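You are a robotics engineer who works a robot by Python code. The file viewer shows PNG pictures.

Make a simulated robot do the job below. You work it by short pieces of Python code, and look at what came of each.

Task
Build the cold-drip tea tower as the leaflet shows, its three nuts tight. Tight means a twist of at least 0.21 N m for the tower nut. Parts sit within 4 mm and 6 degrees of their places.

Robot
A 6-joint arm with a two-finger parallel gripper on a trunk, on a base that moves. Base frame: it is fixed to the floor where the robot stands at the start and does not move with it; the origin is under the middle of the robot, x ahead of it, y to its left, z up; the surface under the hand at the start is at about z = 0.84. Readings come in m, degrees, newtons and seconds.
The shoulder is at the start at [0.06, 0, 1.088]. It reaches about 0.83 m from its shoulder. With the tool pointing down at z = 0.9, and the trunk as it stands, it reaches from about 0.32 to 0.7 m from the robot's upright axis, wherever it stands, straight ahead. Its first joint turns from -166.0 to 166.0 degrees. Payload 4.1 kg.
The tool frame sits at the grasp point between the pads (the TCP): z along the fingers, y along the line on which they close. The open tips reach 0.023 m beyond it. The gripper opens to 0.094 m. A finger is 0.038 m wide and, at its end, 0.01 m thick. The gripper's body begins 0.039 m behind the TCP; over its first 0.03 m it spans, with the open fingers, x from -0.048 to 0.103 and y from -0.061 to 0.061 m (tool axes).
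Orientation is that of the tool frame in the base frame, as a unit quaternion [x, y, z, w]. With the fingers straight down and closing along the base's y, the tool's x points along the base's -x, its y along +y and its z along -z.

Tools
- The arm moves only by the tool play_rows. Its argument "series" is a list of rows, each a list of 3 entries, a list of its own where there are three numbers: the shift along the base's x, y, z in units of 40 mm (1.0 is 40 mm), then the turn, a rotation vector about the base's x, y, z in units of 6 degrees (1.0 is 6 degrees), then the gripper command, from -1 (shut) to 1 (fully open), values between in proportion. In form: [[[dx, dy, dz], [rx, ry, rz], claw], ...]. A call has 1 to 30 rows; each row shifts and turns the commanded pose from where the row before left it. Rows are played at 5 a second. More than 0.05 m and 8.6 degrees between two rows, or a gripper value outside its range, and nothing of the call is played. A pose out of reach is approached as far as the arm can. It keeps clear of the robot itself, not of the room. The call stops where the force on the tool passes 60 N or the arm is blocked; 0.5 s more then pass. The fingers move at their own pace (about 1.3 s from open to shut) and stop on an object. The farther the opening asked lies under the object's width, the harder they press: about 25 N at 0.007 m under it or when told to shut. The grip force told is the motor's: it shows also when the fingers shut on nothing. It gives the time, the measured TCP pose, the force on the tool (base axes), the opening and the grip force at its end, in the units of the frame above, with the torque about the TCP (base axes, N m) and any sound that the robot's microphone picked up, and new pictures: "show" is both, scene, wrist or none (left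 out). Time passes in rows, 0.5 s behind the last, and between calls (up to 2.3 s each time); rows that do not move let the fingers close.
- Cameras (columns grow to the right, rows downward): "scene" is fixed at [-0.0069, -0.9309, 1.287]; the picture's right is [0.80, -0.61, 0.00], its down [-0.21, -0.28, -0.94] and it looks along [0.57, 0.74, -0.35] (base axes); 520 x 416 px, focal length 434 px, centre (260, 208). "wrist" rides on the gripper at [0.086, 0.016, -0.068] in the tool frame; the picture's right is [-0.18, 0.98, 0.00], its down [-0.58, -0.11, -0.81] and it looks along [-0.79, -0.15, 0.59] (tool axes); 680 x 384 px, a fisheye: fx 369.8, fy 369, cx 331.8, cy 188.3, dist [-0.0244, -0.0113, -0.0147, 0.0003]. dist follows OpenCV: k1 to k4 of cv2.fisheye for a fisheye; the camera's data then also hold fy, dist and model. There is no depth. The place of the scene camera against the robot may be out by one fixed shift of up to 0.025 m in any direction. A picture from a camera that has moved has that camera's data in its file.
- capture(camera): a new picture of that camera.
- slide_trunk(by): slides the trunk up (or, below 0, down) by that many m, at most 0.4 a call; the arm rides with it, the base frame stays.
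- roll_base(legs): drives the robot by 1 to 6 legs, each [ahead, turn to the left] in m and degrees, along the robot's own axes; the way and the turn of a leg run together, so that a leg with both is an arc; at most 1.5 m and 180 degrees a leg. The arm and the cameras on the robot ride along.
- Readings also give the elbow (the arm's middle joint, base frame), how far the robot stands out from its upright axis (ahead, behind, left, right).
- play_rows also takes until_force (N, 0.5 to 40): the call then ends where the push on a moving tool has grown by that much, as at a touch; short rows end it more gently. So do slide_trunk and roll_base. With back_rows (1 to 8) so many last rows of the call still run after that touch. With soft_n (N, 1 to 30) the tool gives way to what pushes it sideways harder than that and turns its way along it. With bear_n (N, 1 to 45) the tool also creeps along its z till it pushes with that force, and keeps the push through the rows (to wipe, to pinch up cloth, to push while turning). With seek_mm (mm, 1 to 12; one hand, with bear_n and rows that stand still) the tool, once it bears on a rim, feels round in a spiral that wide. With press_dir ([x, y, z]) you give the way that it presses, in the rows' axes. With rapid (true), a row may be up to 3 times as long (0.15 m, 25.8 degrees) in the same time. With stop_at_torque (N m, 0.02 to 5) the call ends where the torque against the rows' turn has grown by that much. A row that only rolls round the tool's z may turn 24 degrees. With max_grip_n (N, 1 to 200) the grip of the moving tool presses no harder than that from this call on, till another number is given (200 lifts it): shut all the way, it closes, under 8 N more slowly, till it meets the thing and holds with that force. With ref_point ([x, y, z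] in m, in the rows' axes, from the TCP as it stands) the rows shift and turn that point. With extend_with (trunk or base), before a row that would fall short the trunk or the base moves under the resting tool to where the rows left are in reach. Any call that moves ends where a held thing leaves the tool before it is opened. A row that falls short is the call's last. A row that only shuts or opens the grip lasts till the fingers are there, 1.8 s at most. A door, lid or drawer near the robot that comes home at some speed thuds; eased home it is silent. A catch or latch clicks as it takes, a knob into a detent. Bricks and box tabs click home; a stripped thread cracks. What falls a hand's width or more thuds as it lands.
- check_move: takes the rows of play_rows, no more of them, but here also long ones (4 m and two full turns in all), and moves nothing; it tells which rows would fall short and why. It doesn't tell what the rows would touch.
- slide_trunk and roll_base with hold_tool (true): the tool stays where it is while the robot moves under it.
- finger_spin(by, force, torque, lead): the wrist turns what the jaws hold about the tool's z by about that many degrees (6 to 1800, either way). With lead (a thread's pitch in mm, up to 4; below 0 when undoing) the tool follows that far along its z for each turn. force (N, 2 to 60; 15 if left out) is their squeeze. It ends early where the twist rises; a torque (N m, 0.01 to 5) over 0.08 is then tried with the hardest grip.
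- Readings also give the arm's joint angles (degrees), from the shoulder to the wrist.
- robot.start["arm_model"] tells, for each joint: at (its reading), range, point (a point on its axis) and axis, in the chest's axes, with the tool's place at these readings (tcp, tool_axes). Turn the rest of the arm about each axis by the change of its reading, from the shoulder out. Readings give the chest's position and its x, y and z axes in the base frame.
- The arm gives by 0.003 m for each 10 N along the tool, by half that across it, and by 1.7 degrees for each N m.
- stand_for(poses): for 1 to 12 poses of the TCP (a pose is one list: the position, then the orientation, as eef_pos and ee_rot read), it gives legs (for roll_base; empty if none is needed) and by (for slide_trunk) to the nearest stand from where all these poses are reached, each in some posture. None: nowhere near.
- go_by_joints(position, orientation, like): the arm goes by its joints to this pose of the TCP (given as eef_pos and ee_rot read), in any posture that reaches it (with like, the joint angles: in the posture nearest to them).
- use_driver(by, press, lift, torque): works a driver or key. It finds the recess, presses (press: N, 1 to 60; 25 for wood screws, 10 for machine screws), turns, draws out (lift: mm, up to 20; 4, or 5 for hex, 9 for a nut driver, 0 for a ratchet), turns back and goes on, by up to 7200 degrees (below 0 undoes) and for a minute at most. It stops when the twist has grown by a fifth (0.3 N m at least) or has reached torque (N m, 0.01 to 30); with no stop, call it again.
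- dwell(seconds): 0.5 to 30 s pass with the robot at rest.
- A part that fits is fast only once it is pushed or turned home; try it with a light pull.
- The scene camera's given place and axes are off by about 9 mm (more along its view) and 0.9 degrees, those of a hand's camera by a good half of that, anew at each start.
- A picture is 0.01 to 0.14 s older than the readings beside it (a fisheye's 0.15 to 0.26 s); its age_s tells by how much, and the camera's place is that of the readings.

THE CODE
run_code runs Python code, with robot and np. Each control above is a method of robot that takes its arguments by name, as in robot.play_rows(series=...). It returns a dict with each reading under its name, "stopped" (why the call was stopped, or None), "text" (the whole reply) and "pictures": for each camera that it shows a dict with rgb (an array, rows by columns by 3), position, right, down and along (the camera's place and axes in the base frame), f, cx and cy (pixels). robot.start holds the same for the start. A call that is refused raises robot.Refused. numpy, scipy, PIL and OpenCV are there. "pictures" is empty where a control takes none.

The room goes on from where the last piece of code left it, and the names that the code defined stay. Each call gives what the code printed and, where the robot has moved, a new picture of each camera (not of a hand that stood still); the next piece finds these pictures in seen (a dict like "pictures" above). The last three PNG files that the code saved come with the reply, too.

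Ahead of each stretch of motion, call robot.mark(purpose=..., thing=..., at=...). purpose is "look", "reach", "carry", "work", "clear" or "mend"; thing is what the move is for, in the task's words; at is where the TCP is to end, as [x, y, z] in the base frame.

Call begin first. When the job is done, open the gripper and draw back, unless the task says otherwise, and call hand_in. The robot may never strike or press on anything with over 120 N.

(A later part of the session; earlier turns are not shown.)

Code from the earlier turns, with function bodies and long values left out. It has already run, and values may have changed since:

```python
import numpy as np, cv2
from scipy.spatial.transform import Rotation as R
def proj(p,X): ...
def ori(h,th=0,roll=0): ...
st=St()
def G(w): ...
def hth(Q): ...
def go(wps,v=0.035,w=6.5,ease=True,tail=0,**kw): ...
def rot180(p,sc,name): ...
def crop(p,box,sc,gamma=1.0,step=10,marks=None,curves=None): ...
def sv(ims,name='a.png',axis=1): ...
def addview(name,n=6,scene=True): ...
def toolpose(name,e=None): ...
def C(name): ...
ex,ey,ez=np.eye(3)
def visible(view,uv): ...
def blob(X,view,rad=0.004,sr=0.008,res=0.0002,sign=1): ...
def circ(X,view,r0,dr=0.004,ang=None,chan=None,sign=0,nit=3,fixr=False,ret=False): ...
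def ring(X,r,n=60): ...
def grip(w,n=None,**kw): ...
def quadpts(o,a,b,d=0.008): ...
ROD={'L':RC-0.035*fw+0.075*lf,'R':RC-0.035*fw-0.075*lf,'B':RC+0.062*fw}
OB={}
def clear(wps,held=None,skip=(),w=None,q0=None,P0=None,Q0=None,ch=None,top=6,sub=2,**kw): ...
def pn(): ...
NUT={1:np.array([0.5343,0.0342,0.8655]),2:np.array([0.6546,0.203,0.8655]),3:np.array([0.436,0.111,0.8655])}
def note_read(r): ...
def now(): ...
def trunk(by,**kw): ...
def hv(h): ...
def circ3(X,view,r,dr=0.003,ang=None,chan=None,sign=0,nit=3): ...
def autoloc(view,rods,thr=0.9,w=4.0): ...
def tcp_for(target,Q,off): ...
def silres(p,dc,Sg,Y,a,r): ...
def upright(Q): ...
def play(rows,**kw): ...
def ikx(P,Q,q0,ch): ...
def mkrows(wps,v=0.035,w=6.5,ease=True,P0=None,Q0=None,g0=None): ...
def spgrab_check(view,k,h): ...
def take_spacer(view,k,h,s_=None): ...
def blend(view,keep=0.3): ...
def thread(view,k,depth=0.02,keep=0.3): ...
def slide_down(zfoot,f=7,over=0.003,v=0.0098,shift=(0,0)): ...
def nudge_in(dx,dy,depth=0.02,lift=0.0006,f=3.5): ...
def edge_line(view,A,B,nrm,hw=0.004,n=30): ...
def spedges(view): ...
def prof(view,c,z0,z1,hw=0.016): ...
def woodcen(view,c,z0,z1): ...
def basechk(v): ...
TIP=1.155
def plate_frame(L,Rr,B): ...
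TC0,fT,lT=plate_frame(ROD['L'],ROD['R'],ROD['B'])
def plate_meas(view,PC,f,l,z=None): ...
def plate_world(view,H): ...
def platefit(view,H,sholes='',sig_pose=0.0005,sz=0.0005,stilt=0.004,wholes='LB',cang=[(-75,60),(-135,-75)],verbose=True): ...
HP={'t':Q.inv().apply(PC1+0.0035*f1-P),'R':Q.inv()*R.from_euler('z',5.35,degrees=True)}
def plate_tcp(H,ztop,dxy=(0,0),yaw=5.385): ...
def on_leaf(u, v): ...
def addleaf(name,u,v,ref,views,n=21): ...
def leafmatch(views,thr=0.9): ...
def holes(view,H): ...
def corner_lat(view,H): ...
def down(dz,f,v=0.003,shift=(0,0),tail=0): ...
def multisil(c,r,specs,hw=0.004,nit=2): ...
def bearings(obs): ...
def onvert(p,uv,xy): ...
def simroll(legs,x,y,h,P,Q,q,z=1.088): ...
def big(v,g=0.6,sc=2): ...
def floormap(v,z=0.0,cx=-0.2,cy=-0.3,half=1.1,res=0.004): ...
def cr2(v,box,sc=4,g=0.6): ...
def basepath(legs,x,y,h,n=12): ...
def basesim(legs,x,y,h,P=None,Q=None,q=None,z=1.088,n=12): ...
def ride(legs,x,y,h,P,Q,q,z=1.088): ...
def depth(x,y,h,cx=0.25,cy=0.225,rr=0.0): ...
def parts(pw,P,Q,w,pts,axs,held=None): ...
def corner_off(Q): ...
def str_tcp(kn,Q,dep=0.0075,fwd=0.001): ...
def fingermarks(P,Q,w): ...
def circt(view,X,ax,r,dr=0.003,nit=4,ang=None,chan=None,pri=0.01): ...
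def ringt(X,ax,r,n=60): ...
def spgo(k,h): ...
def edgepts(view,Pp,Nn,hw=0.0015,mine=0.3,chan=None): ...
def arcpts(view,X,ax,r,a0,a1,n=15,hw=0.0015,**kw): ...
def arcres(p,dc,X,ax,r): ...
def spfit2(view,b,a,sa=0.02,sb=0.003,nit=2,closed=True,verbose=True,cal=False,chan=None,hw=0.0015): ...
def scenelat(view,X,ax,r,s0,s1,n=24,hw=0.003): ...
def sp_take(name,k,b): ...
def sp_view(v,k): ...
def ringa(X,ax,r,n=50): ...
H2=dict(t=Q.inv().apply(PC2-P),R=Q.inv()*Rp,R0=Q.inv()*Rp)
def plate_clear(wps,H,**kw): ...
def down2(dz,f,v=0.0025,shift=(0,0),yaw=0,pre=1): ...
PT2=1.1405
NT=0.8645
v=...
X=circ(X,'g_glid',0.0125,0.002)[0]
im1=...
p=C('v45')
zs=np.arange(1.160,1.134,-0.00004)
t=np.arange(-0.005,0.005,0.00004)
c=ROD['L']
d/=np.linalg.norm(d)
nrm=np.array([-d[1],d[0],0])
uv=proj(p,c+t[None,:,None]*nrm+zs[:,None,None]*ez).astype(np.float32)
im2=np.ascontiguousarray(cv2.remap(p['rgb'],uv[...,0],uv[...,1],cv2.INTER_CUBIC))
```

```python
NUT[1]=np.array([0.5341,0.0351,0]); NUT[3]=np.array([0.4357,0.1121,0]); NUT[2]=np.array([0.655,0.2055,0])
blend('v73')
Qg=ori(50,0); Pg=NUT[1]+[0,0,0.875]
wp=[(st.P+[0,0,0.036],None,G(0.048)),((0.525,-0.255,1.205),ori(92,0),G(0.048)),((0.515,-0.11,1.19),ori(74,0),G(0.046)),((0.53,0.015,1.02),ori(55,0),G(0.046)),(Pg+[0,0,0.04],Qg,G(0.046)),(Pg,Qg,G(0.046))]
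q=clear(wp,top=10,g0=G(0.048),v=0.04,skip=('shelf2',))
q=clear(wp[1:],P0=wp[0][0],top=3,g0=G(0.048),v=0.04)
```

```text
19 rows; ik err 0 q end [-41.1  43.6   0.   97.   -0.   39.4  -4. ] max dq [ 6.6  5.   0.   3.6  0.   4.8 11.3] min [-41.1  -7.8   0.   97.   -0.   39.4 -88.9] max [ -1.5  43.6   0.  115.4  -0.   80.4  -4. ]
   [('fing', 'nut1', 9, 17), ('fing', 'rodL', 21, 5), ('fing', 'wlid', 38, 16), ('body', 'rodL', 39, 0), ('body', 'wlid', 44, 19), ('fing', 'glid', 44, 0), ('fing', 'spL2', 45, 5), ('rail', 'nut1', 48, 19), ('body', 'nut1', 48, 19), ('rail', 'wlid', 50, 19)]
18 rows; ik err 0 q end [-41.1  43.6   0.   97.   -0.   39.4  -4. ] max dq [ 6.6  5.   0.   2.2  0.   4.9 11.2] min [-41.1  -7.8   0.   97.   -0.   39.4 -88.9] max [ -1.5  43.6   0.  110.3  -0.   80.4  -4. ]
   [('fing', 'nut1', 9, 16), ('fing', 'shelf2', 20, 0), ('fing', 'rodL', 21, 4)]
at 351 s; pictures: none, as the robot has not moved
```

```python
wp[1]=((0.525,-0.258,1.21),ori(92,0),G(0.048)); wp[2]=((0.512,-0.11,1.195),ori(74,0),G(0.046))
robot.mark(purpose='clear',thing='second shelf',at=[0.527,-0.27,1.2])
grip(0.048)
robot.mark(purpose='reach',thing='nut',at=list(map(float,Pg)))
ED=([0.25,0.6],[0.7,0.5,0.35,0.22,0.12,0.05])
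go(wp,v=0.04,ease=ED); pn()
addview('v74',n=6); v='v74'; autoloc(v,[],w=2); P,Q=toolpose(v)
X=NUT[1]+[0,0,NT]; Y,d=blob(X,v,0.003,0.005); a=circ3(Y,v,0.0135,0.002); print(Y,a,'rel',np.round(Q.inv().apply(a[0]-P)*1000,1))
rot180(C(v),2,'a.png'); sv([crop(C('S:'+v),(225,90,370,290),5,0.8,10)],'b.png')
```

```text
t 351.5 stop None P [0.5284, -0.275, 1.1476] err mm [-0.5  0.   0.1] hth [95.27  0.16 -0.01] F [-0.1, -0.3, -0.7] M [0.0, -0.01, 0.01] w 0.0475 gf 0.0 q [-1.7, -6.2, 0.0, 115.5, 0.1, 70.7, -88.7] chest [0.1384, -0.3176, 1.088]
   > mean force: [-0.21, -0.08, -0.2]
   > joints allow a turn about the tool's z of: [260.0, -80.0]
   > stops so far: 2
t 356.0 stop None P [0.5328, 0.034, 0.8752] err mm [-1.3 -1.1  0.2] hth [50.05  0.16 -0.2 ] F [0.2, -0.2, 0.4] M [-0.05, 0.03, -0.02] w 0.0468 gf 0.0 q [-41.2, 43.2, 0.0, 97.6, -0.3, 39.1, -3.7] chest [0.1384, -0.3175, 1.088]
   > joints allow a turn about the tool's z of: [170.0, -170.0]
   > stops so far: 2
   now [0.5327 0.0343 0.8752] [50.04  0.13 -0.2 ] d mm [-1.4 -0.8  0.2]
v74 n 4 0 P [0.5325 0.0348 0.8754] [50.03  0.15 -0.2 ] e [-0.3  0.3  0.4] [ 0.02 -0.02 -0.01] sd [0.6 0.3 0.3] cost 5.9 vs cmd [-1.6 -0.3  0.4]
   bias [ 0.3  0.3 -0.5]
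[0.5341 0.0351 0.8645] (array([0.536 , 0.0366, 0.863 ]), 0.19, 90) rel [-3.6 -1.5 12.5]
at 356 s; pictures: scene, wrist, a.png, b.png
```

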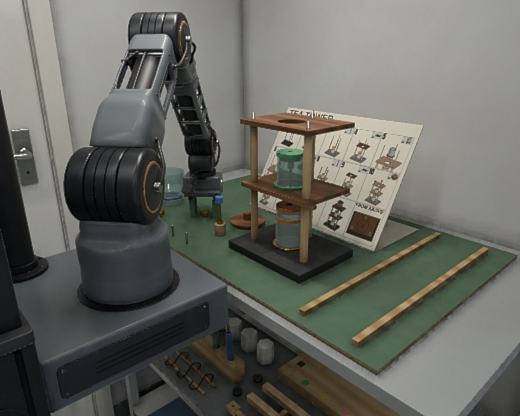

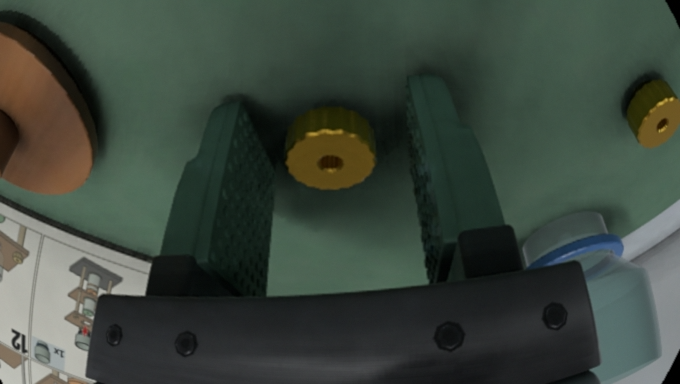

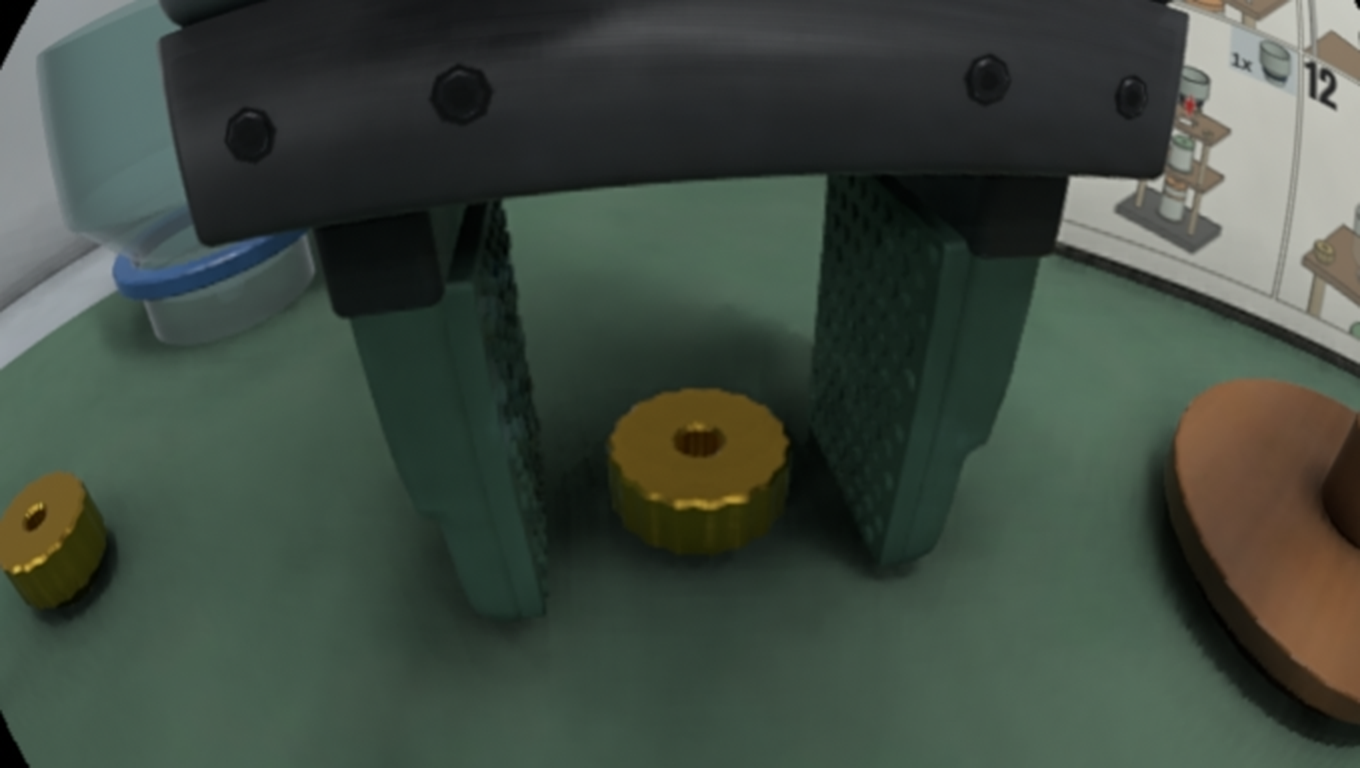

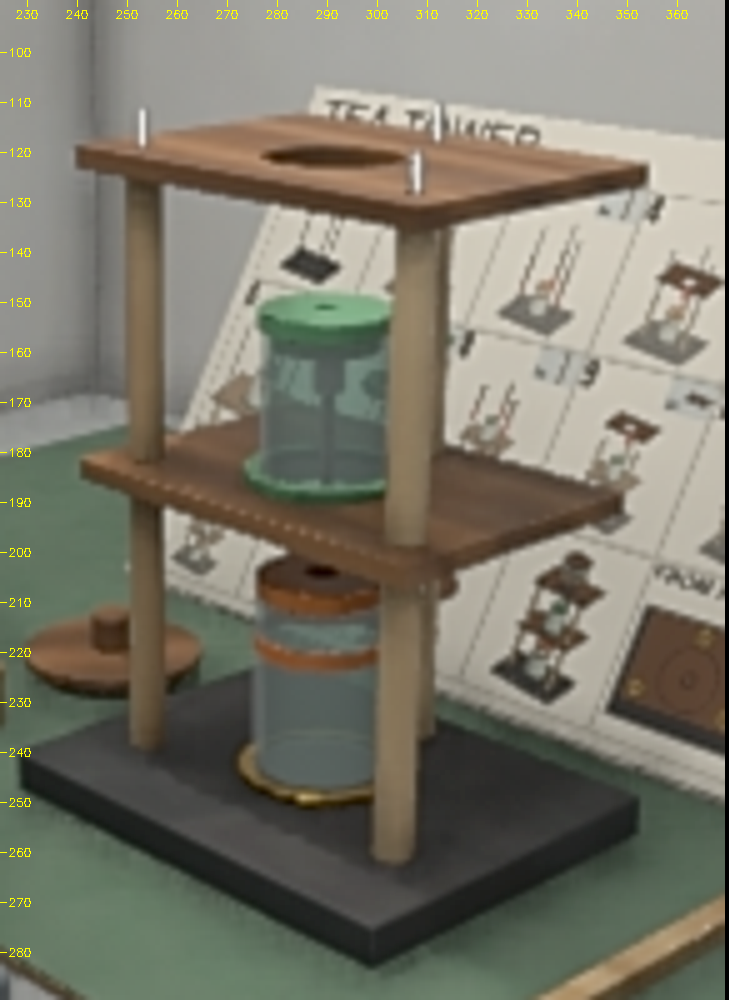

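```python
print(circ(NUT[1]+[0,0,NT],'v74',0.0132,0.0015),circ(NUT[1]+[0,0,NT],'v74',0.0033,0.0012))
d=0.0010*hv(50)-0.0005*hv(140)
play([[list(d/0.04),[0,0,0],G(0.032)],[[0,0,0],[0,0,0],-1]],max_grip_n=20)
addview('g_n1',n=8); v='g_n1'; autoloc(v,[],w=2); P,Q=toolpose(v)
def nutmeas(v,X):
    P,Q=toolpose(v); a=circ(X,v,0.0132,0.002,ang=None); h=circ(a[0],v,0.0034,0.0012); hd=hth(Q)[0]
    b=circ(a[0],v,0.0132,0.0015,ang=[(hd-40,hd+40),(hd+140,hd+220)],fixr=True)
    print('rim',np.round(Q.inv().apply(a[0]-P)*1000,2),round(a[1],4),a[2:],'near/far',np.round(Q.inv().apply(b[0]-P)*1000,2),'hole',np.round(Q.inv().apply(h[0]-P)*1000,2),round(h[1],4),h[2:]); return h[0],b[0]
h,b=nutmeas(v,NUT[1]+[0,0,NT]); print(h,b,P)
sv([crop(C(v),(260,90,400,210),8,0.6,20,curves=[ring(h,0.0132,40),ring(h,0.0034,16),ring(h-[0,0,0.011],0.0132,40)])],'a.png')
```

```text
(array([0.5346, 0.0354, 0.8645]), np.float64(0.013228754805418429), 0.21, 90) (array([0.5339, 0.035 , 0.8645]), np.float64(0.0032377135757605843), 0.22, 90)
t 357.5 stop None P [0.5342, 0.0357, 0.8752] err mm [-0.9  0.2  0.2] hth [50.05  0.16 -0.2 ] F [-0.1, 0.4, 0.1] M [-0.01, -0.01, -0.01] w 0.0253 gf 20.3 q [-41.3, 43.4, 0.0, 97.2, -0.4, 39.3, -3.5] chest [0.1384, -0.3176, 1.088]
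   > joints allow a turn about the tool's z of: [170.0, -170.0]
   > stops so far: 2
g_n1 n 3 0 P [0.5332 0.036  0.8749] [50.02  0.13 -0.22] e [-0.2 -0.  -0.1] [ 0.01  0.   -0.01] sd [0.6 0.3 0.3] cost 0.9 vs cmd [-1.9  0.5 -0.1]
   bias [ 0.3  0.3 -0.6]
rim [ 0.15  0.02 10.44] 0.0137 (0.33, 90) near/far [-0.52 -0.02 10.45] hole [-0.6  -0.04 10.45] 0.0039 (0.08, 84)
[0.5337 0.0364 0.8645] [0.5336 0.0364 0.8645] [0.5332 0.036  0.8749]
at 358 s; pictures: scene, wrist, a.png
```

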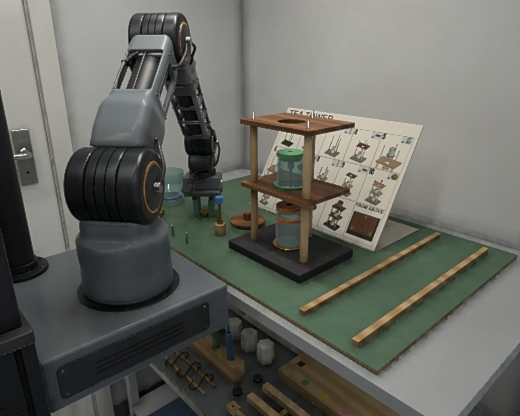

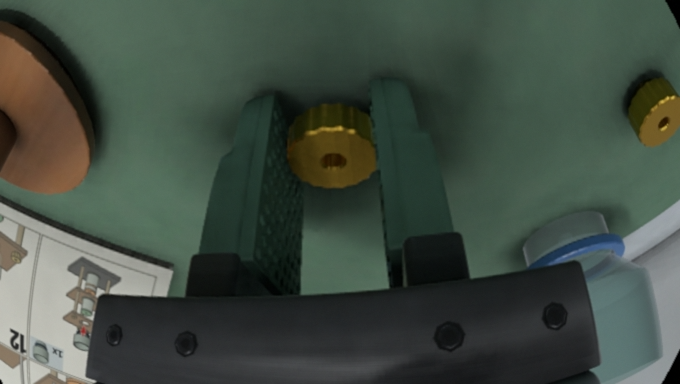

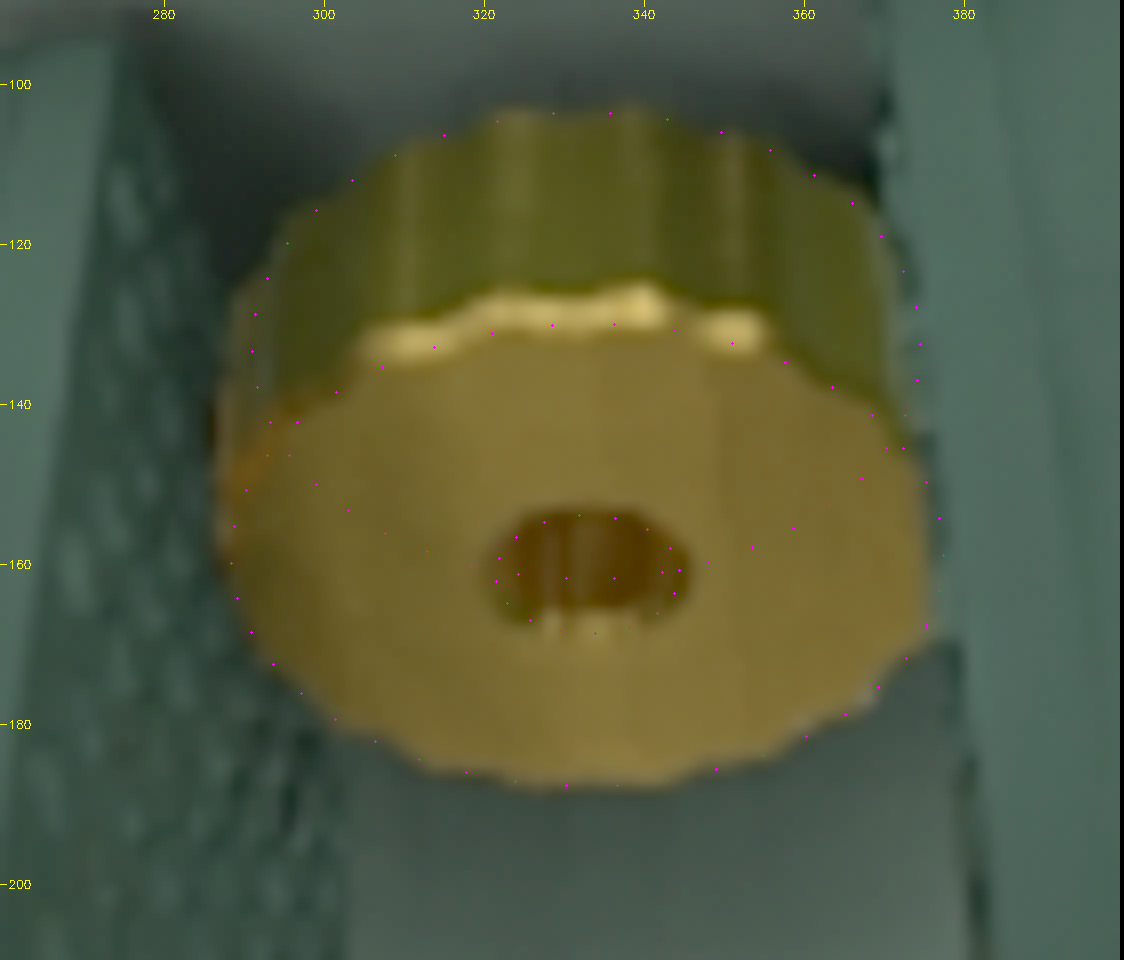

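```python
HN=np.array([-0.0005,0,0.0264]); AN=Q.inv().apply(ez); OB.pop('nut1',None)
Qc=ori(10,0); Pc=tcp_for(ROD['B']+[0.0006,-0.0012,TIP+0.004],Qc,HN); print(Pc)
wp=[(st.P+[0,0,0.03],None),((0.545,0.005,1.05),ori(42,0)),((0.58,-0.115,1.198),ori(26,0)),((Pc[0]-0.008,Pc[1]+0.02,1.205),ori(12,0)),(Pc,Qc)]
clear(wp,held=(HN-[0,0,0.008],ez,0.0137,0.008),w=0.026,top=6,v=0.04)
robot.mark(purpose='carry',thing='nut',at=[float(Pc[0]),float(Pc[1]),1.18])
go(wp,v=0.04,ease=ED,tail=2); pn()
def nut_view(v,k):
    addview(v,n=8); autoloc(v,[],w=2); P,Q=toolpose(v); b=P+Q.apply(HN); print('bottom',b,'off',np.round((b-ROD[k])[:2]*1000,2)); nutmeas(v,b+[0,0,0.016])
    u,w_=np.round(proj(C('S:'+v),b)).astype(int)
    sv([crop(C(v),(270,50,400,200),6,0.7,20,curves=[ring(b+[0,0,0.016],0.0132,40),ring(ROD[k]+[0,0,PT2],0.0038,20),ring(ROD[k]+[0,0,PT2+0.005],0.003,12)]),crop(C('S:'+v),(u-22,w_-25,u+22,w_+20),16,0.8,10,curves=[ring(b,0.009,24),ring(ROD[k]+[0,0,TIP],0.003,12)])],'b.png'); return b
b=nut_view('v75','B')
```

```text
[ 0.6322 -0.2667  1.1854]
18 rows; ik err 0 q end [-1.1 11.7  0.  88.6 -0.  79.8 -4. ] max dq [5.6 4.5 0.  2.1 0.  5.2 1.8] min [-41.    9.2   0.   86.7  -0.   39.6  -4.1] max [-1.1 43.7  0.  97.1 -0.  82.7  2.6]
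   [('held', 'rodB', 1, 18), ('fing', 'rodB', 11, 18), ('held', 'shelf2', 18, 18), ('fing', 'shelf2', 22, 18), ('held', 'spB2', 27, 18), ('fing', 'spB2', 31, 18)]
t 361.8 stop None P [0.6314, -0.2668, 1.1853] err mm [-0.8 -0.1 -0.1] hth [ 9.98  0.09 -0.24] F [0.2, 0.1, -0.5] M [0.0, 0.0, 0.01] w 0.0253 gf 20.5 q [-1.3, 11.3, 0.0, 89.1, -0.2, 79.4, -3.7] chest [0.1385, -0.3176, 1.088]
   > mean force: [-0.01, 0.41, -0.22]
   > joints allow a turn about the tool's z of: [170.0, -160.0]
   > stops so far: 2
   now [ 0.6313 -0.266   1.1846] [ 9.96  0.14 -0.22] d mm [-0.9  0.7 -0.8]
v75 n 16 0 P [ 0.6314 -0.2659  1.1844] [ 9.95  0.13 -0.19] e [ 0.  0. -0.] [ 0.03  0.02 -0.02] sd [0.4 0.3 0.3] cost 2.1 vs cmd [-0.8  0.8 -1. ]
   bias [ 0.3  0.3 -0.6]
bottom [ 0.632  -0.2659  1.158 ] off [-0.16 -0.51]
rim [-0.38 -0.16 10.4 ] 0.0131 (0.21, 90) near/far [-0.25 -0.2  10.4 ] hole [-0.55 -0.06 10.4 ] 0.0039 (0.07, 90)
at 362 s; pictures: scene, wrist, b.png
```

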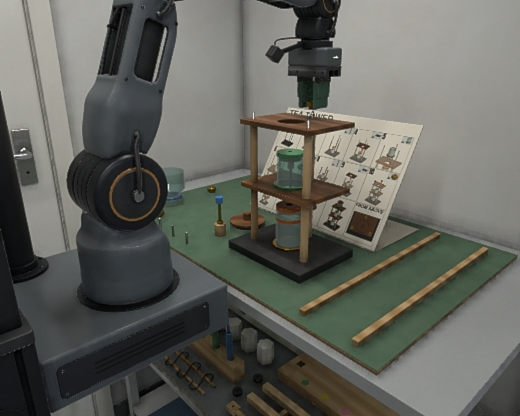

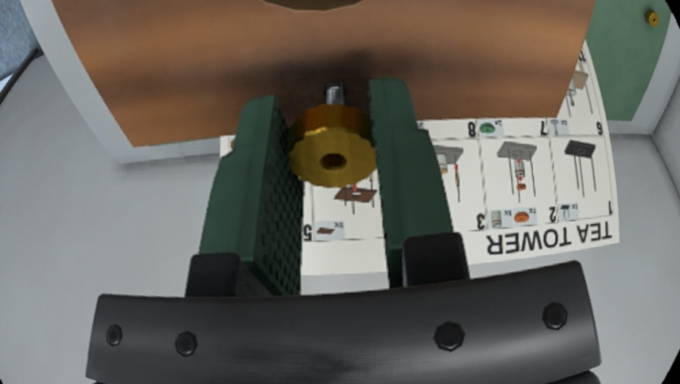

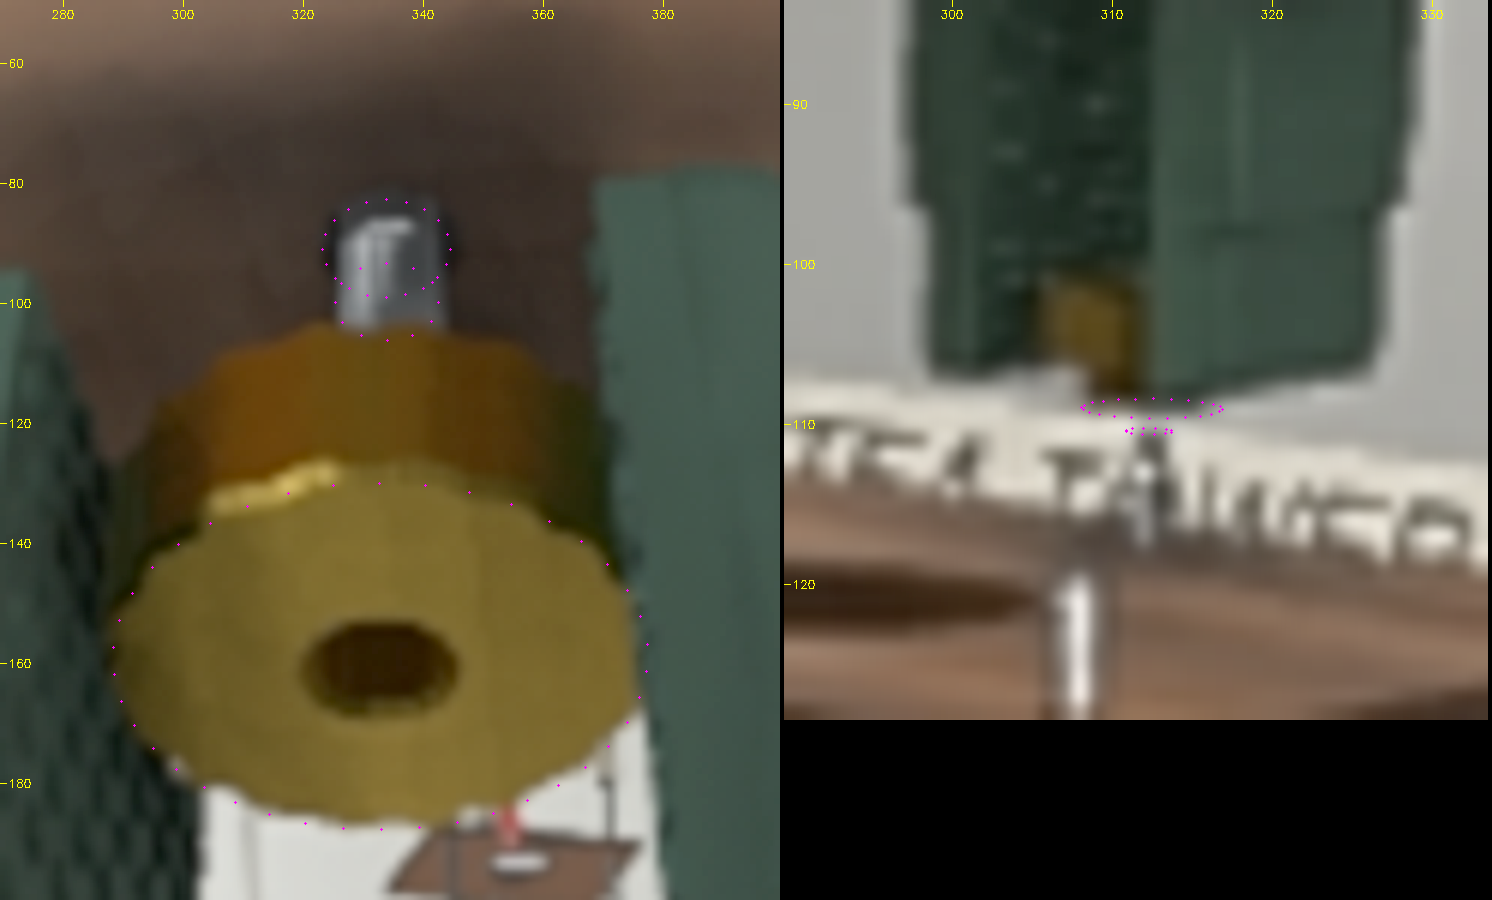

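```python
r=down(0.014,3,v=0.002,shift=(0,0.0003))
b=nut_view('v76','B'); print(r['text'])
```

```text
t 363.2 stop stopped in row 5: the force on the tool changed by as much as was asked; the commanded pose now lies on the row's line, as far along as the tool got P [0.6318, -0.2665, 1.1803] err mm [-0.4 -0.1  8.9] hth [ 9.98  0.09 -0.24] F [-0.2, -0.2, -0.9] M [0.02, -0.01, 0.01] w 0.0253 gf 19.5 q [-1.4, 11.5, 0.0, 89.4, -0.2, 78.9, -3.6] chest [0.1385, -0.3176, 1.088]
   > joints allow a turn about the tool's z of: [170.0, -160.0]
   > stops so far: 2
   > stopped in row 5: the force on the tool changed by as much as was asked; the commanded pose now lies on the row's line, as far along as the tool got
   now [ 0.6319 -0.2653  1.1809] [ 9.96  0.14 -0.22] d mm [-0.3  1.1  0. ]
v76 n 16 0 P [ 0.632  -0.2653  1.1805] [ 9.94  0.12 -0.2 ] e [-0.1 -0.2 -0.2] [ 0.02  0.03 -0.02] sd [0.4 0.3 0.3] cost 2.5 vs cmd [-0.3  1.  -0.4]
   bias [ 0.3  0.3 -0.6]
bottom [ 0.6325 -0.2653  1.1541] off [0.38 0.07]
rim [-0.35 -0.15 10.4 ] 0.0131 (0.25, 89) near/far [-0.23 -0.27 10.4 ] hole [-0.55 -0.05 10.4 ] 0.0039 (0.07, 90)
t: 363.2
eef_pos: [0.6318, -0.2665, 1.1803]
ee_rot: [-0.087, 0.996, -0.002, 0.001]
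ft_force: [-0.2, -0.2, -0.9]
moment: [0.02, -0.01, 0.01]
gripper_width: 0.0253
grip_force: 19.5
joint angles: [-1.4, 11.5, 0.0, 89.4, -0.2, 78.9, -3.6]
elbow: [0.2959, -0.3031, 1.3844]
joints allow a turn about the tool's z of: [170.0, -160.0]
trunk travel left (down, up): [-0.518, 0.072]
robot x, y, heading: [0.1421, -0.3173, 4.9]
stands out: [0.545, 0.264, 0.27, 0.268]
chest position: [0.1385, -0.3176, 1.088]
chest axes: [[0.9963, 0.0855, -0.0001], [-0.0855, 0.9963, -0.0001], [0.0001, 0.0001, 1.0]]
stops so far: 2
stopped in row 5: the force on the tool changed by as much as was asked; the commanded pose now lies on the row's line, as far along as the tool got
at 363 s; pictures: scene, wrist, b.png
```

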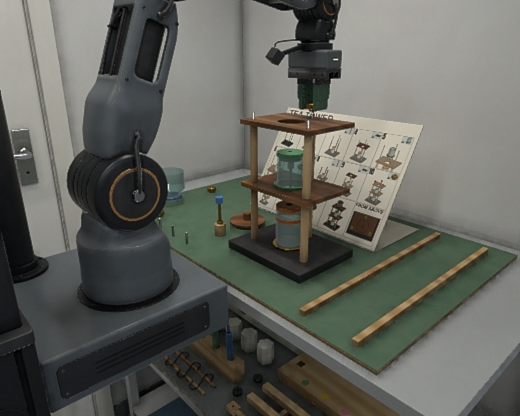

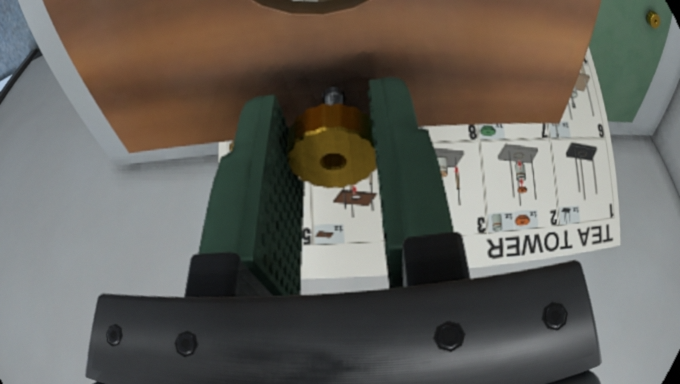

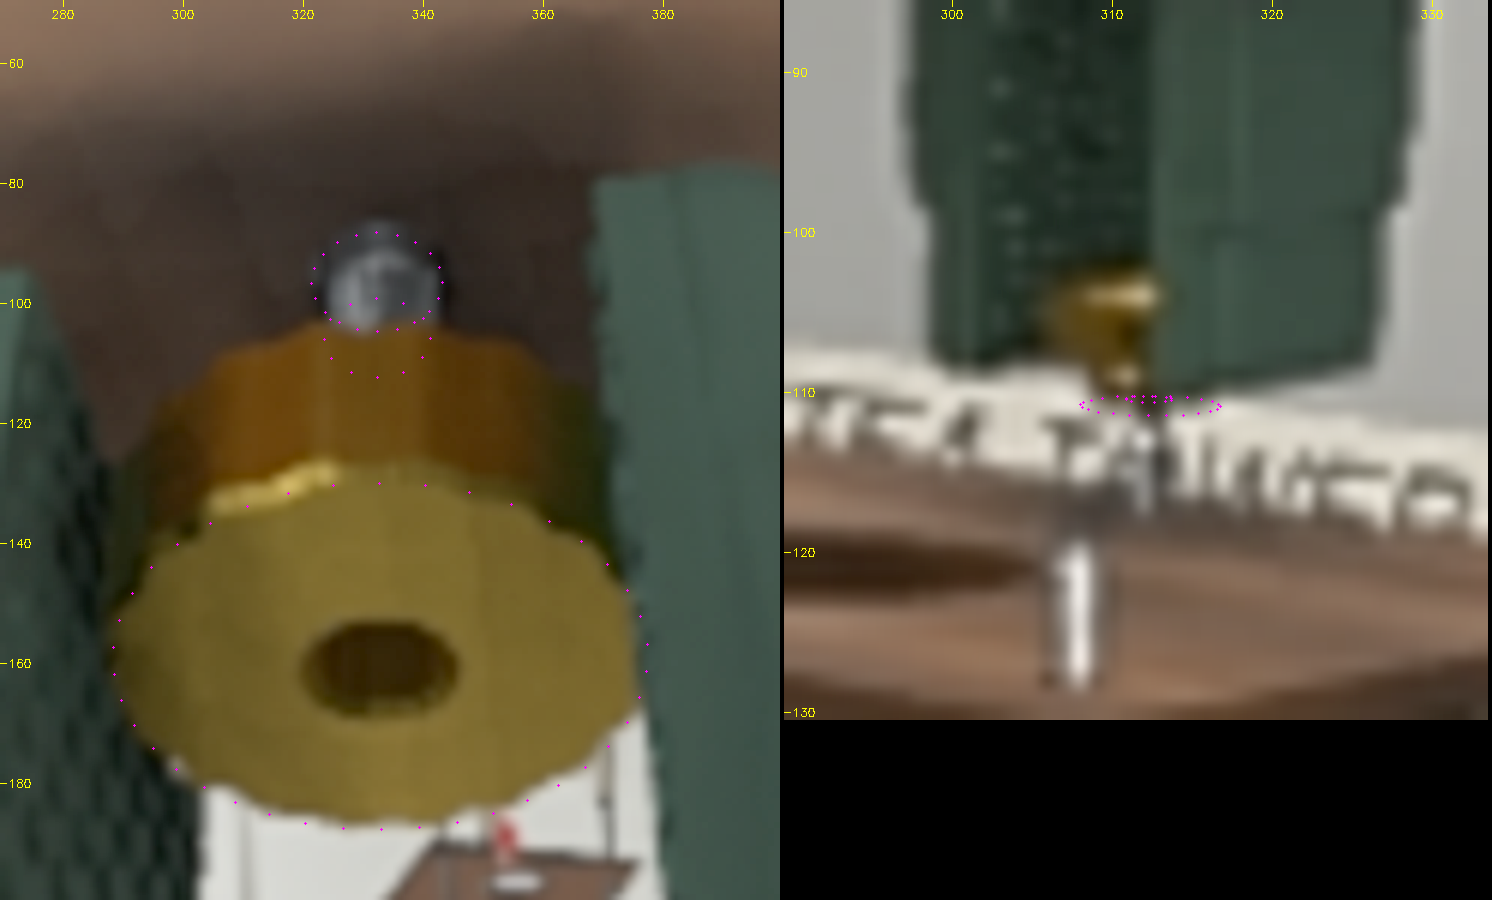

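```python
robot.mark(purpose='work',thing='nut',at=[0.632,-0.2654,1.167])
def rollrows(deg,step=20):
    zt=now()[1].apply(ez); n=int(np.ceil(abs(deg)/step)); w=np.ones(n+1); w[0]=0.4; w[-1]=0.6; w=w/w.sum()*deg
    return [[[0,0,0],list(map(float,zt*a/6)),st.g] for a in w]
z0=now()[0][2]
r=play(rollrows(156),bear_n=4); print(r['text']); pn(); print('dz',now()[0][2]-z0)
addview('v77',n=4); rot180(C('v77'),2,'a.png')
```

```text
t 365.6 stop None P [0.6328, -0.2652, 1.1705] err mm [  0.6   1.2 -10.4] hth [-146.28    0.07    0.22] F [2.1, 2.0, 4.1] M [-0.02, 0.07, 0.03] w 0.0253 gf 19.5 q [-1.3, 11.9, 0.0, 90.8, -0.1, 77.1, 152.6] chest [0.1384, -0.3174, 1.088]
   > joints allow a turn about the tool's z of: [20.0, -320.0]
   > stops so far: 2
t: 365.6
eef_pos: [0.6328, -0.2652, 1.1705]
ee_rot: [0.957, 0.29, 0.0, 0.002]
ft_force: [2.1, 2.0, 4.1]
moment: [-0.02, 0.07, 0.03]
gripper_width: 0.0253
grip_force: 19.5
joint angles: [-1.3, 11.9, 0.0, 90.8, -0.1, 77.1, 152.6]
elbow: [0.2985, -0.3002, 1.3846]
joints allow a turn about the tool's z of: [20.0, -320.0]
trunk travel left (down, up): [-0.518, 0.072]
robot x, y, heading: [0.1421, -0.3173, 4.9]
stands out: [0.609, 0.264, 0.271, 0.268]
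chest position: [0.1384, -0.3174, 1.088]
chest axes: [[0.9963, 0.0857, 0.0], [-0.0857, 0.9963, -0.0003], [0.0, 0.0003, 1.0]]
stops so far: 2
   now [ 0.6329 -0.265   1.17  ] [-146.32   -0.04    0.2 ] d mm [  0.7   1.4 -10.9]
dz -0.010906275030431178
at 366 s; pictures: scene, wrist, a.png
```

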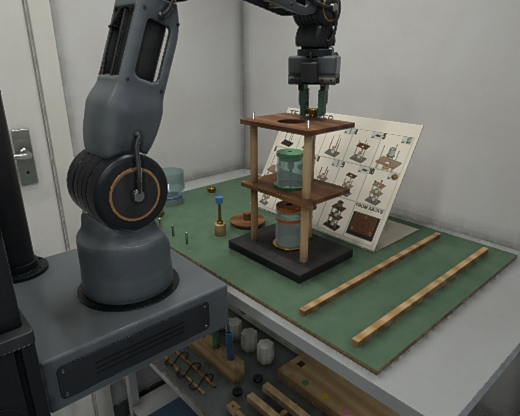

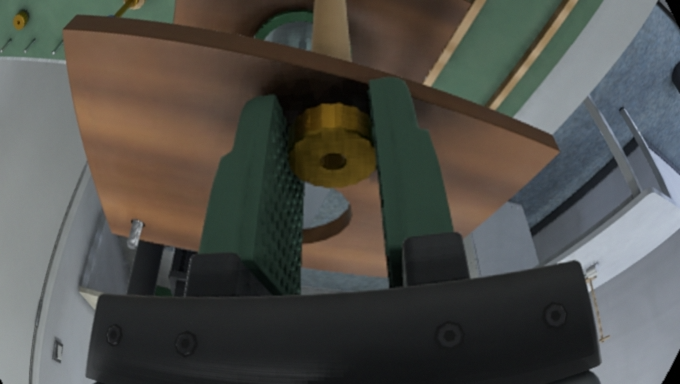

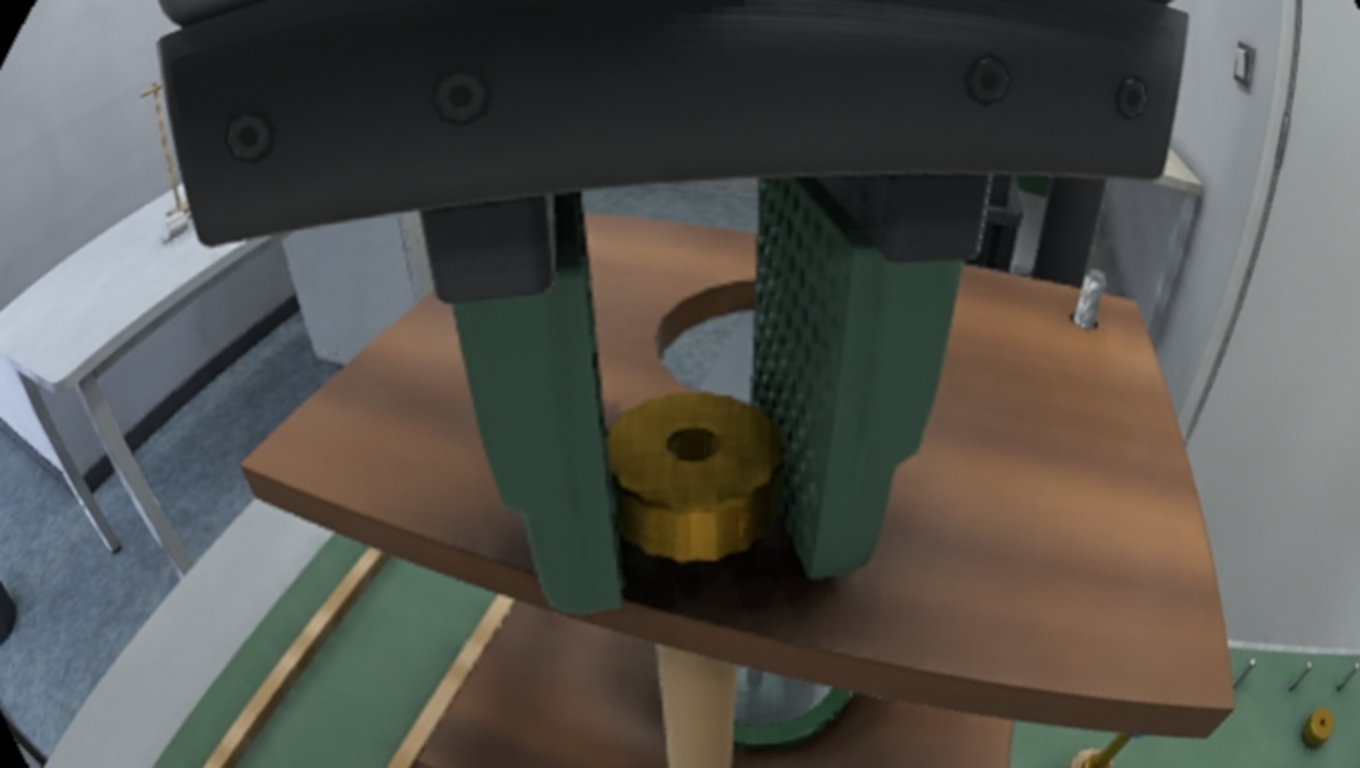

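```python
def spin(**kw):
    q0=st.r['joint angles']; r=robot.finger_spin(**kw); st.r=r; print(r['text']); note_read(r); st.P,st.Q=now(); st.g=G(r['gripper_width']); print(hth(st.Q)); return r
r=spin(by=1440,lead=1.0,torque=0.3)
addview('v78',n=6); rot180(C('v78'),2,'a.png'); sv([crop(C('S:v78'),(280,85,350,140),14,0.8,10)],'b.png')
```

```text
t: 432.4
eef_pos: [0.6328, -0.2656, 1.1648]
ee_rot: [0.958, 0.288, -0.002, -0.003]
ft_force: [0.2, 0.2, 0.0]
mean force: [0.1, -0.2, -0.08]
moment: [0.03, -0.01, -0.01]
gripper_width: 0.0404
grip_force: 0.1
joint angles: [-1.2, 12.4, 0.0, 90.9, 0.2, 77.1, 152.6]
elbow: [0.2982, -0.3005, 1.3854]
trunk travel left (down, up): [-0.518, 0.072]
robot x, y, heading: [0.1421, -0.3173, 4.9]
stands out: [0.61, 0.264, 0.27, 0.268]
chest position: [0.1384, -0.3176, 1.088]
chest axes: [[0.9963, 0.0855, 0.0], [-0.0855, 0.9963, -0.0001], [0.0, 0.0001, 1.0]]
stops so far: 2
fingers rolled: 1080.0
strokes: 7
[-146.54    0.19   -0.38]
at 432 s; pictures: scene, wrist, a.png, b.png
```

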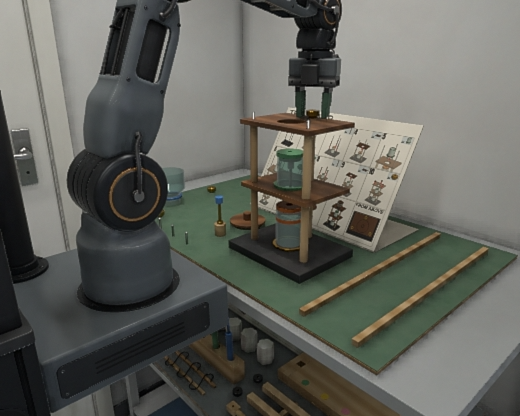

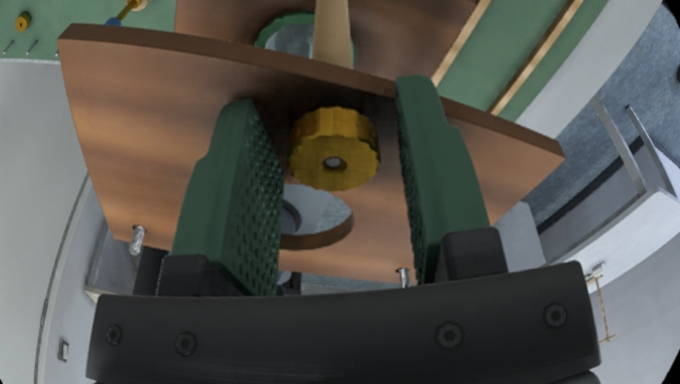

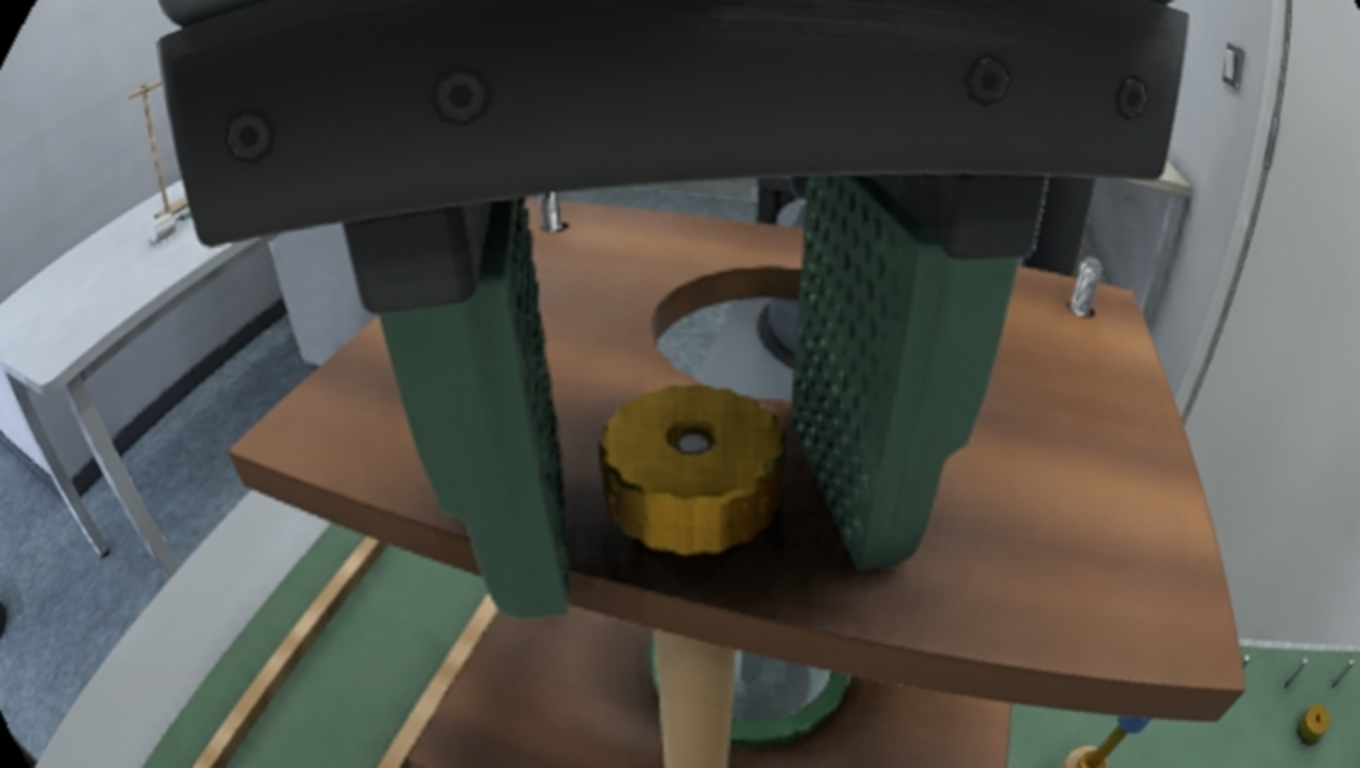

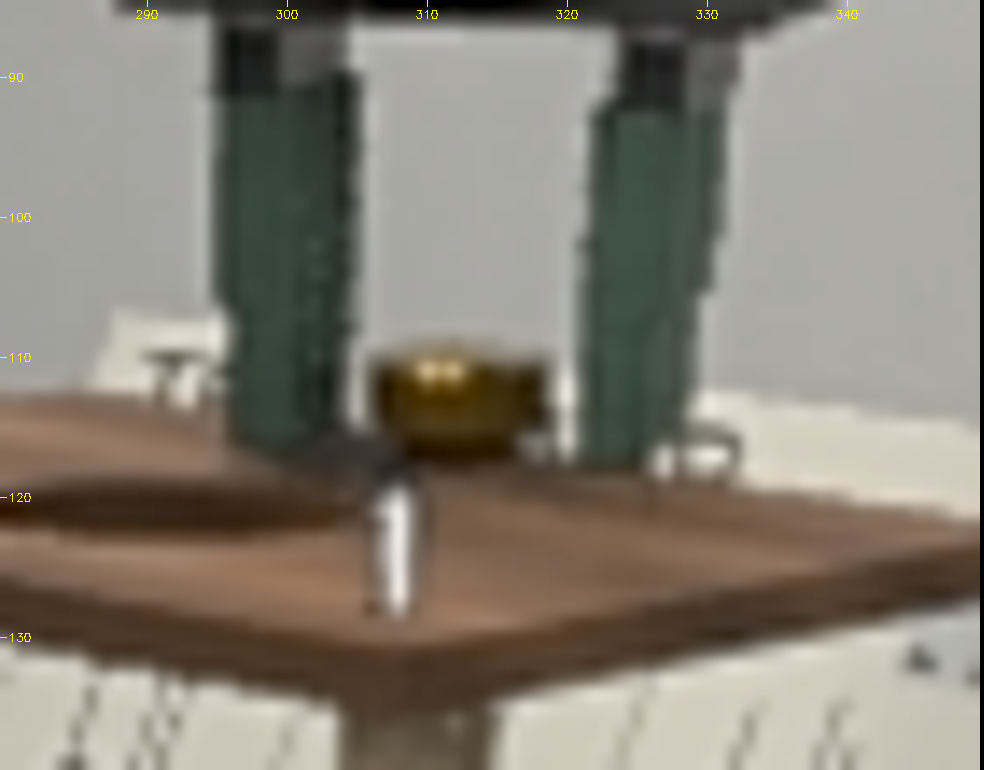

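```python
print({k:v for k,v in st.r.items() if k not in('pictures','text')})
def nuttop(v,k,verbose=True):
    """height of the nut's top from the place of its hole along the known rod axis, and the hand's height over the shelf from the other rods' holes"""
    P,Q=toolpose(v); h=circ(np.r_[ROD[k][:2],P[2]-0.0095],v,0.0039,0.0015)[0]; o=C(v)['position']; d=h-o
    t=((ROD[k][:2]-o[:2])@d[:2])/(d[:2]@d[:2]); X=o+d*t
    if verbose: print(v,'TCP',P,'nut top',X,'side',np.round(np.linalg.norm((X-ROD[k])[:2])*1000,2))
    return X
for v in ('v75','v76','v77','v78'): nuttop(v,'B')
for v in ('v77','v78'):
    c=np.r_[TC0[:2]+[-0.0006,0],PT2]; print(v,circ3(c,v,0.0288,0.003,ang=[(150,215)]),blob(ROD['L']+[0,0,PT2],v,0.0038,0.004))
for v in ('v77','v78'):
    A_=np.r_[TC0[:2]+[-0.0006,0],PT2]+0.08*hv(5.4); e=edge_line(v,A_-0.09*hv(95.4),A_-0.045*hv(95.4),hv(5.4),0.004,6); e2=edge_line(v,A_+0.09*hv(95.4),A_+0.045*hv(95.4),hv(5.4),0.004,6); print(v,np.round(e[:,1]*1000,1),np.round(e2[:,1]*1000,1))
```

```text
{'stopped': None, 't': 432.4, 'eef_pos': [0.6328, -0.2656, 1.1648], 'ee_rot': [0.958, 0.288, -0.002, -0.003], 'ft_force': [0.2, 0.2, 0.0], 'mean force': [0.1, -0.2, -0.08], 'moment': [0.03, -0.01, -0.01], 'gripper_width': 0.0404, 'grip_force': 0.1, 'joint angles': [-1.2, 12.4, 0.0, 90.9, 0.2, 77.1, 152.6], 'elbow': [0.2982, -0.3005, 1.3854], 'trunk travel left (down, up)': [-0.518, 0.072], 'robot x, y, heading': [0.1421, -0.3173, 4.9], 'stands out': [0.61, 0.264, 0.27, 0.268], 'chest position': [0.1384, -0.3176, 1.088], 'chest axes': [[0.9963, 0.0855, 0.0], [-0.0855, 0.9963, -0.0001], [0.0, 0.0001, 1.0]], 'stops so far': 2, 'fingers rolled': 1080.0, 'strokes': 7}
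v75 TCP [ 0.6314 -0.2659  1.1844] nut top [ 0.6321 -0.2659  1.1738] side 0.52
v76 TCP [ 0.632  -0.2653  1.1805] nut top [ 0.6321 -0.2653  1.1705] side 0.07
v77 TCP [ 0.6329 -0.265   1.1699] nut top [ 0.6321 -0.2654  1.1592] side 0.01
v78 TCP [ 0.6329 -0.2652  1.165 ] nut top [ 0.6324 -0.266   1.156 ] side 0.64
code36:7: RuntimeWarning: invalid value encountered in divide
  Q=p['position']+D*((x[2]-p['position'][2])/D[:,2:3]); return (np.hypot(Q[:,0]-x[0],Q[:,1]-x[1])-r)*1000
code36:7: RuntimeWarning: divide by zero encountered in divide
  Q=p['position']+D*((x[2]-p['position'][2])/D[:,2:3]); return (np.hypot(Q[:,0]-x[0],Q[:,1]-x[1])-r)*1000
code36:7: RuntimeWarning: invalid value encountered in multiply
  Q=p['position']+D*((x[2]-p['position'][2])/D[:,2:3]); return (np.hypot(Q[:,0]-x[0],Q[:,1]-x[1])-r)*1000
Traceback (most recent call last):
  File "code190", line 10, in <module>
    c=np.r_[TC0[:2]+[-0.0006,0],PT2]; print(v,circ3(c,v,0.0288,0.003,ang=[(150,215)]),blob(ROD['L']+[0,0,PT2],v,0.0038,0.004))
                                              ~~~~~^^^^^^^^^^^^^^^^^^^^^^^^^^^^^^^^^^
  File "code36", line 8, in circ3
    sol=least_squares(f,X,loss='cauchy',f_scale=0.25,x_scale=0.001); X=sol.x; dr=max(dr*0.7,0.0012)
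ValueError: Residuals are not finite in the initial point.
at 432 s; pictures: none, as the robot has not moved
```

```python
rows=rollrows(-175,step=22)
for r_ in rows[:4]: r_[0]=[0,0,0]
play([[[-0.0004/0.04,0,0.0022/0.04],[0,0,0],st.g]]+rows); pn()
r=spin(by=360,lead=1.0,torque=0.3)
addview('v79',n=6); nuttop('v79','B'); rot180(C('v79'),2,'a.png')
```

```text
t 434.8 stop None P [0.6337, -0.2648, 1.1676] err mm [0.9 0.4 0.2] hth [28.6   0.06  0.22] F [0.1, 0.7, 0.2] M [0.02, -0.04, -0.02] w 0.0404 gf 0.0 q [-1.2, 12.0, 0.0, 91.0, 0.2, 77.0, -22.6] chest [0.1384, -0.3176, 1.088]
   > joints allow a turn about the tool's z of: [190.0, -150.0]
   > stops so far: 2
   now [ 0.6329 -0.2651  1.1678] [28.63  0.07  0.2 ] d mm [0.1 0.2 0.3]
t: 452.4
eef_pos: [0.6331, -0.2657, 1.1657]
ee_rot: [0.887, 0.461, 0.001, 0.0]
ft_force: [-0.7, 0.6, -0.5]
mean force: [-0.03, -0.2, 0.11]
moment: [-0.01, 0.02, 0.0]
gripper_width: 0.0423
grip_force: 0.1
joint angles: [-1.2, 12.0, 0.0, 91.3, 0.1, 76.7, 131.3]
elbow: [0.2963, -0.3049, 1.3832]
trunk travel left (down, up): [-0.518, 0.072]
robot x, y, heading: [0.1421, -0.3173, 4.9]
stands out: [0.593, 0.264, 0.27, 0.268]
chest position: [0.1384, -0.3176, 1.088]
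chest axes: [[0.9963, 0.0855, 0.0], [-0.0855, 0.9963, -0.0001], [0.0, 0.0001, 1.0]]
stops so far: 2
fingers rolled: 142.0
strokes: 3
stopped: the twist at the wrist rose to the torque asked for
[-125.15   -0.09   -0.01]
v79 TCP [ 0.6326 -0.2653  1.166 ] nut top [ 0.6324 -0.2656  1.1557] side 0.33
at 452 s; pictures: scene, wrist, a.png
```

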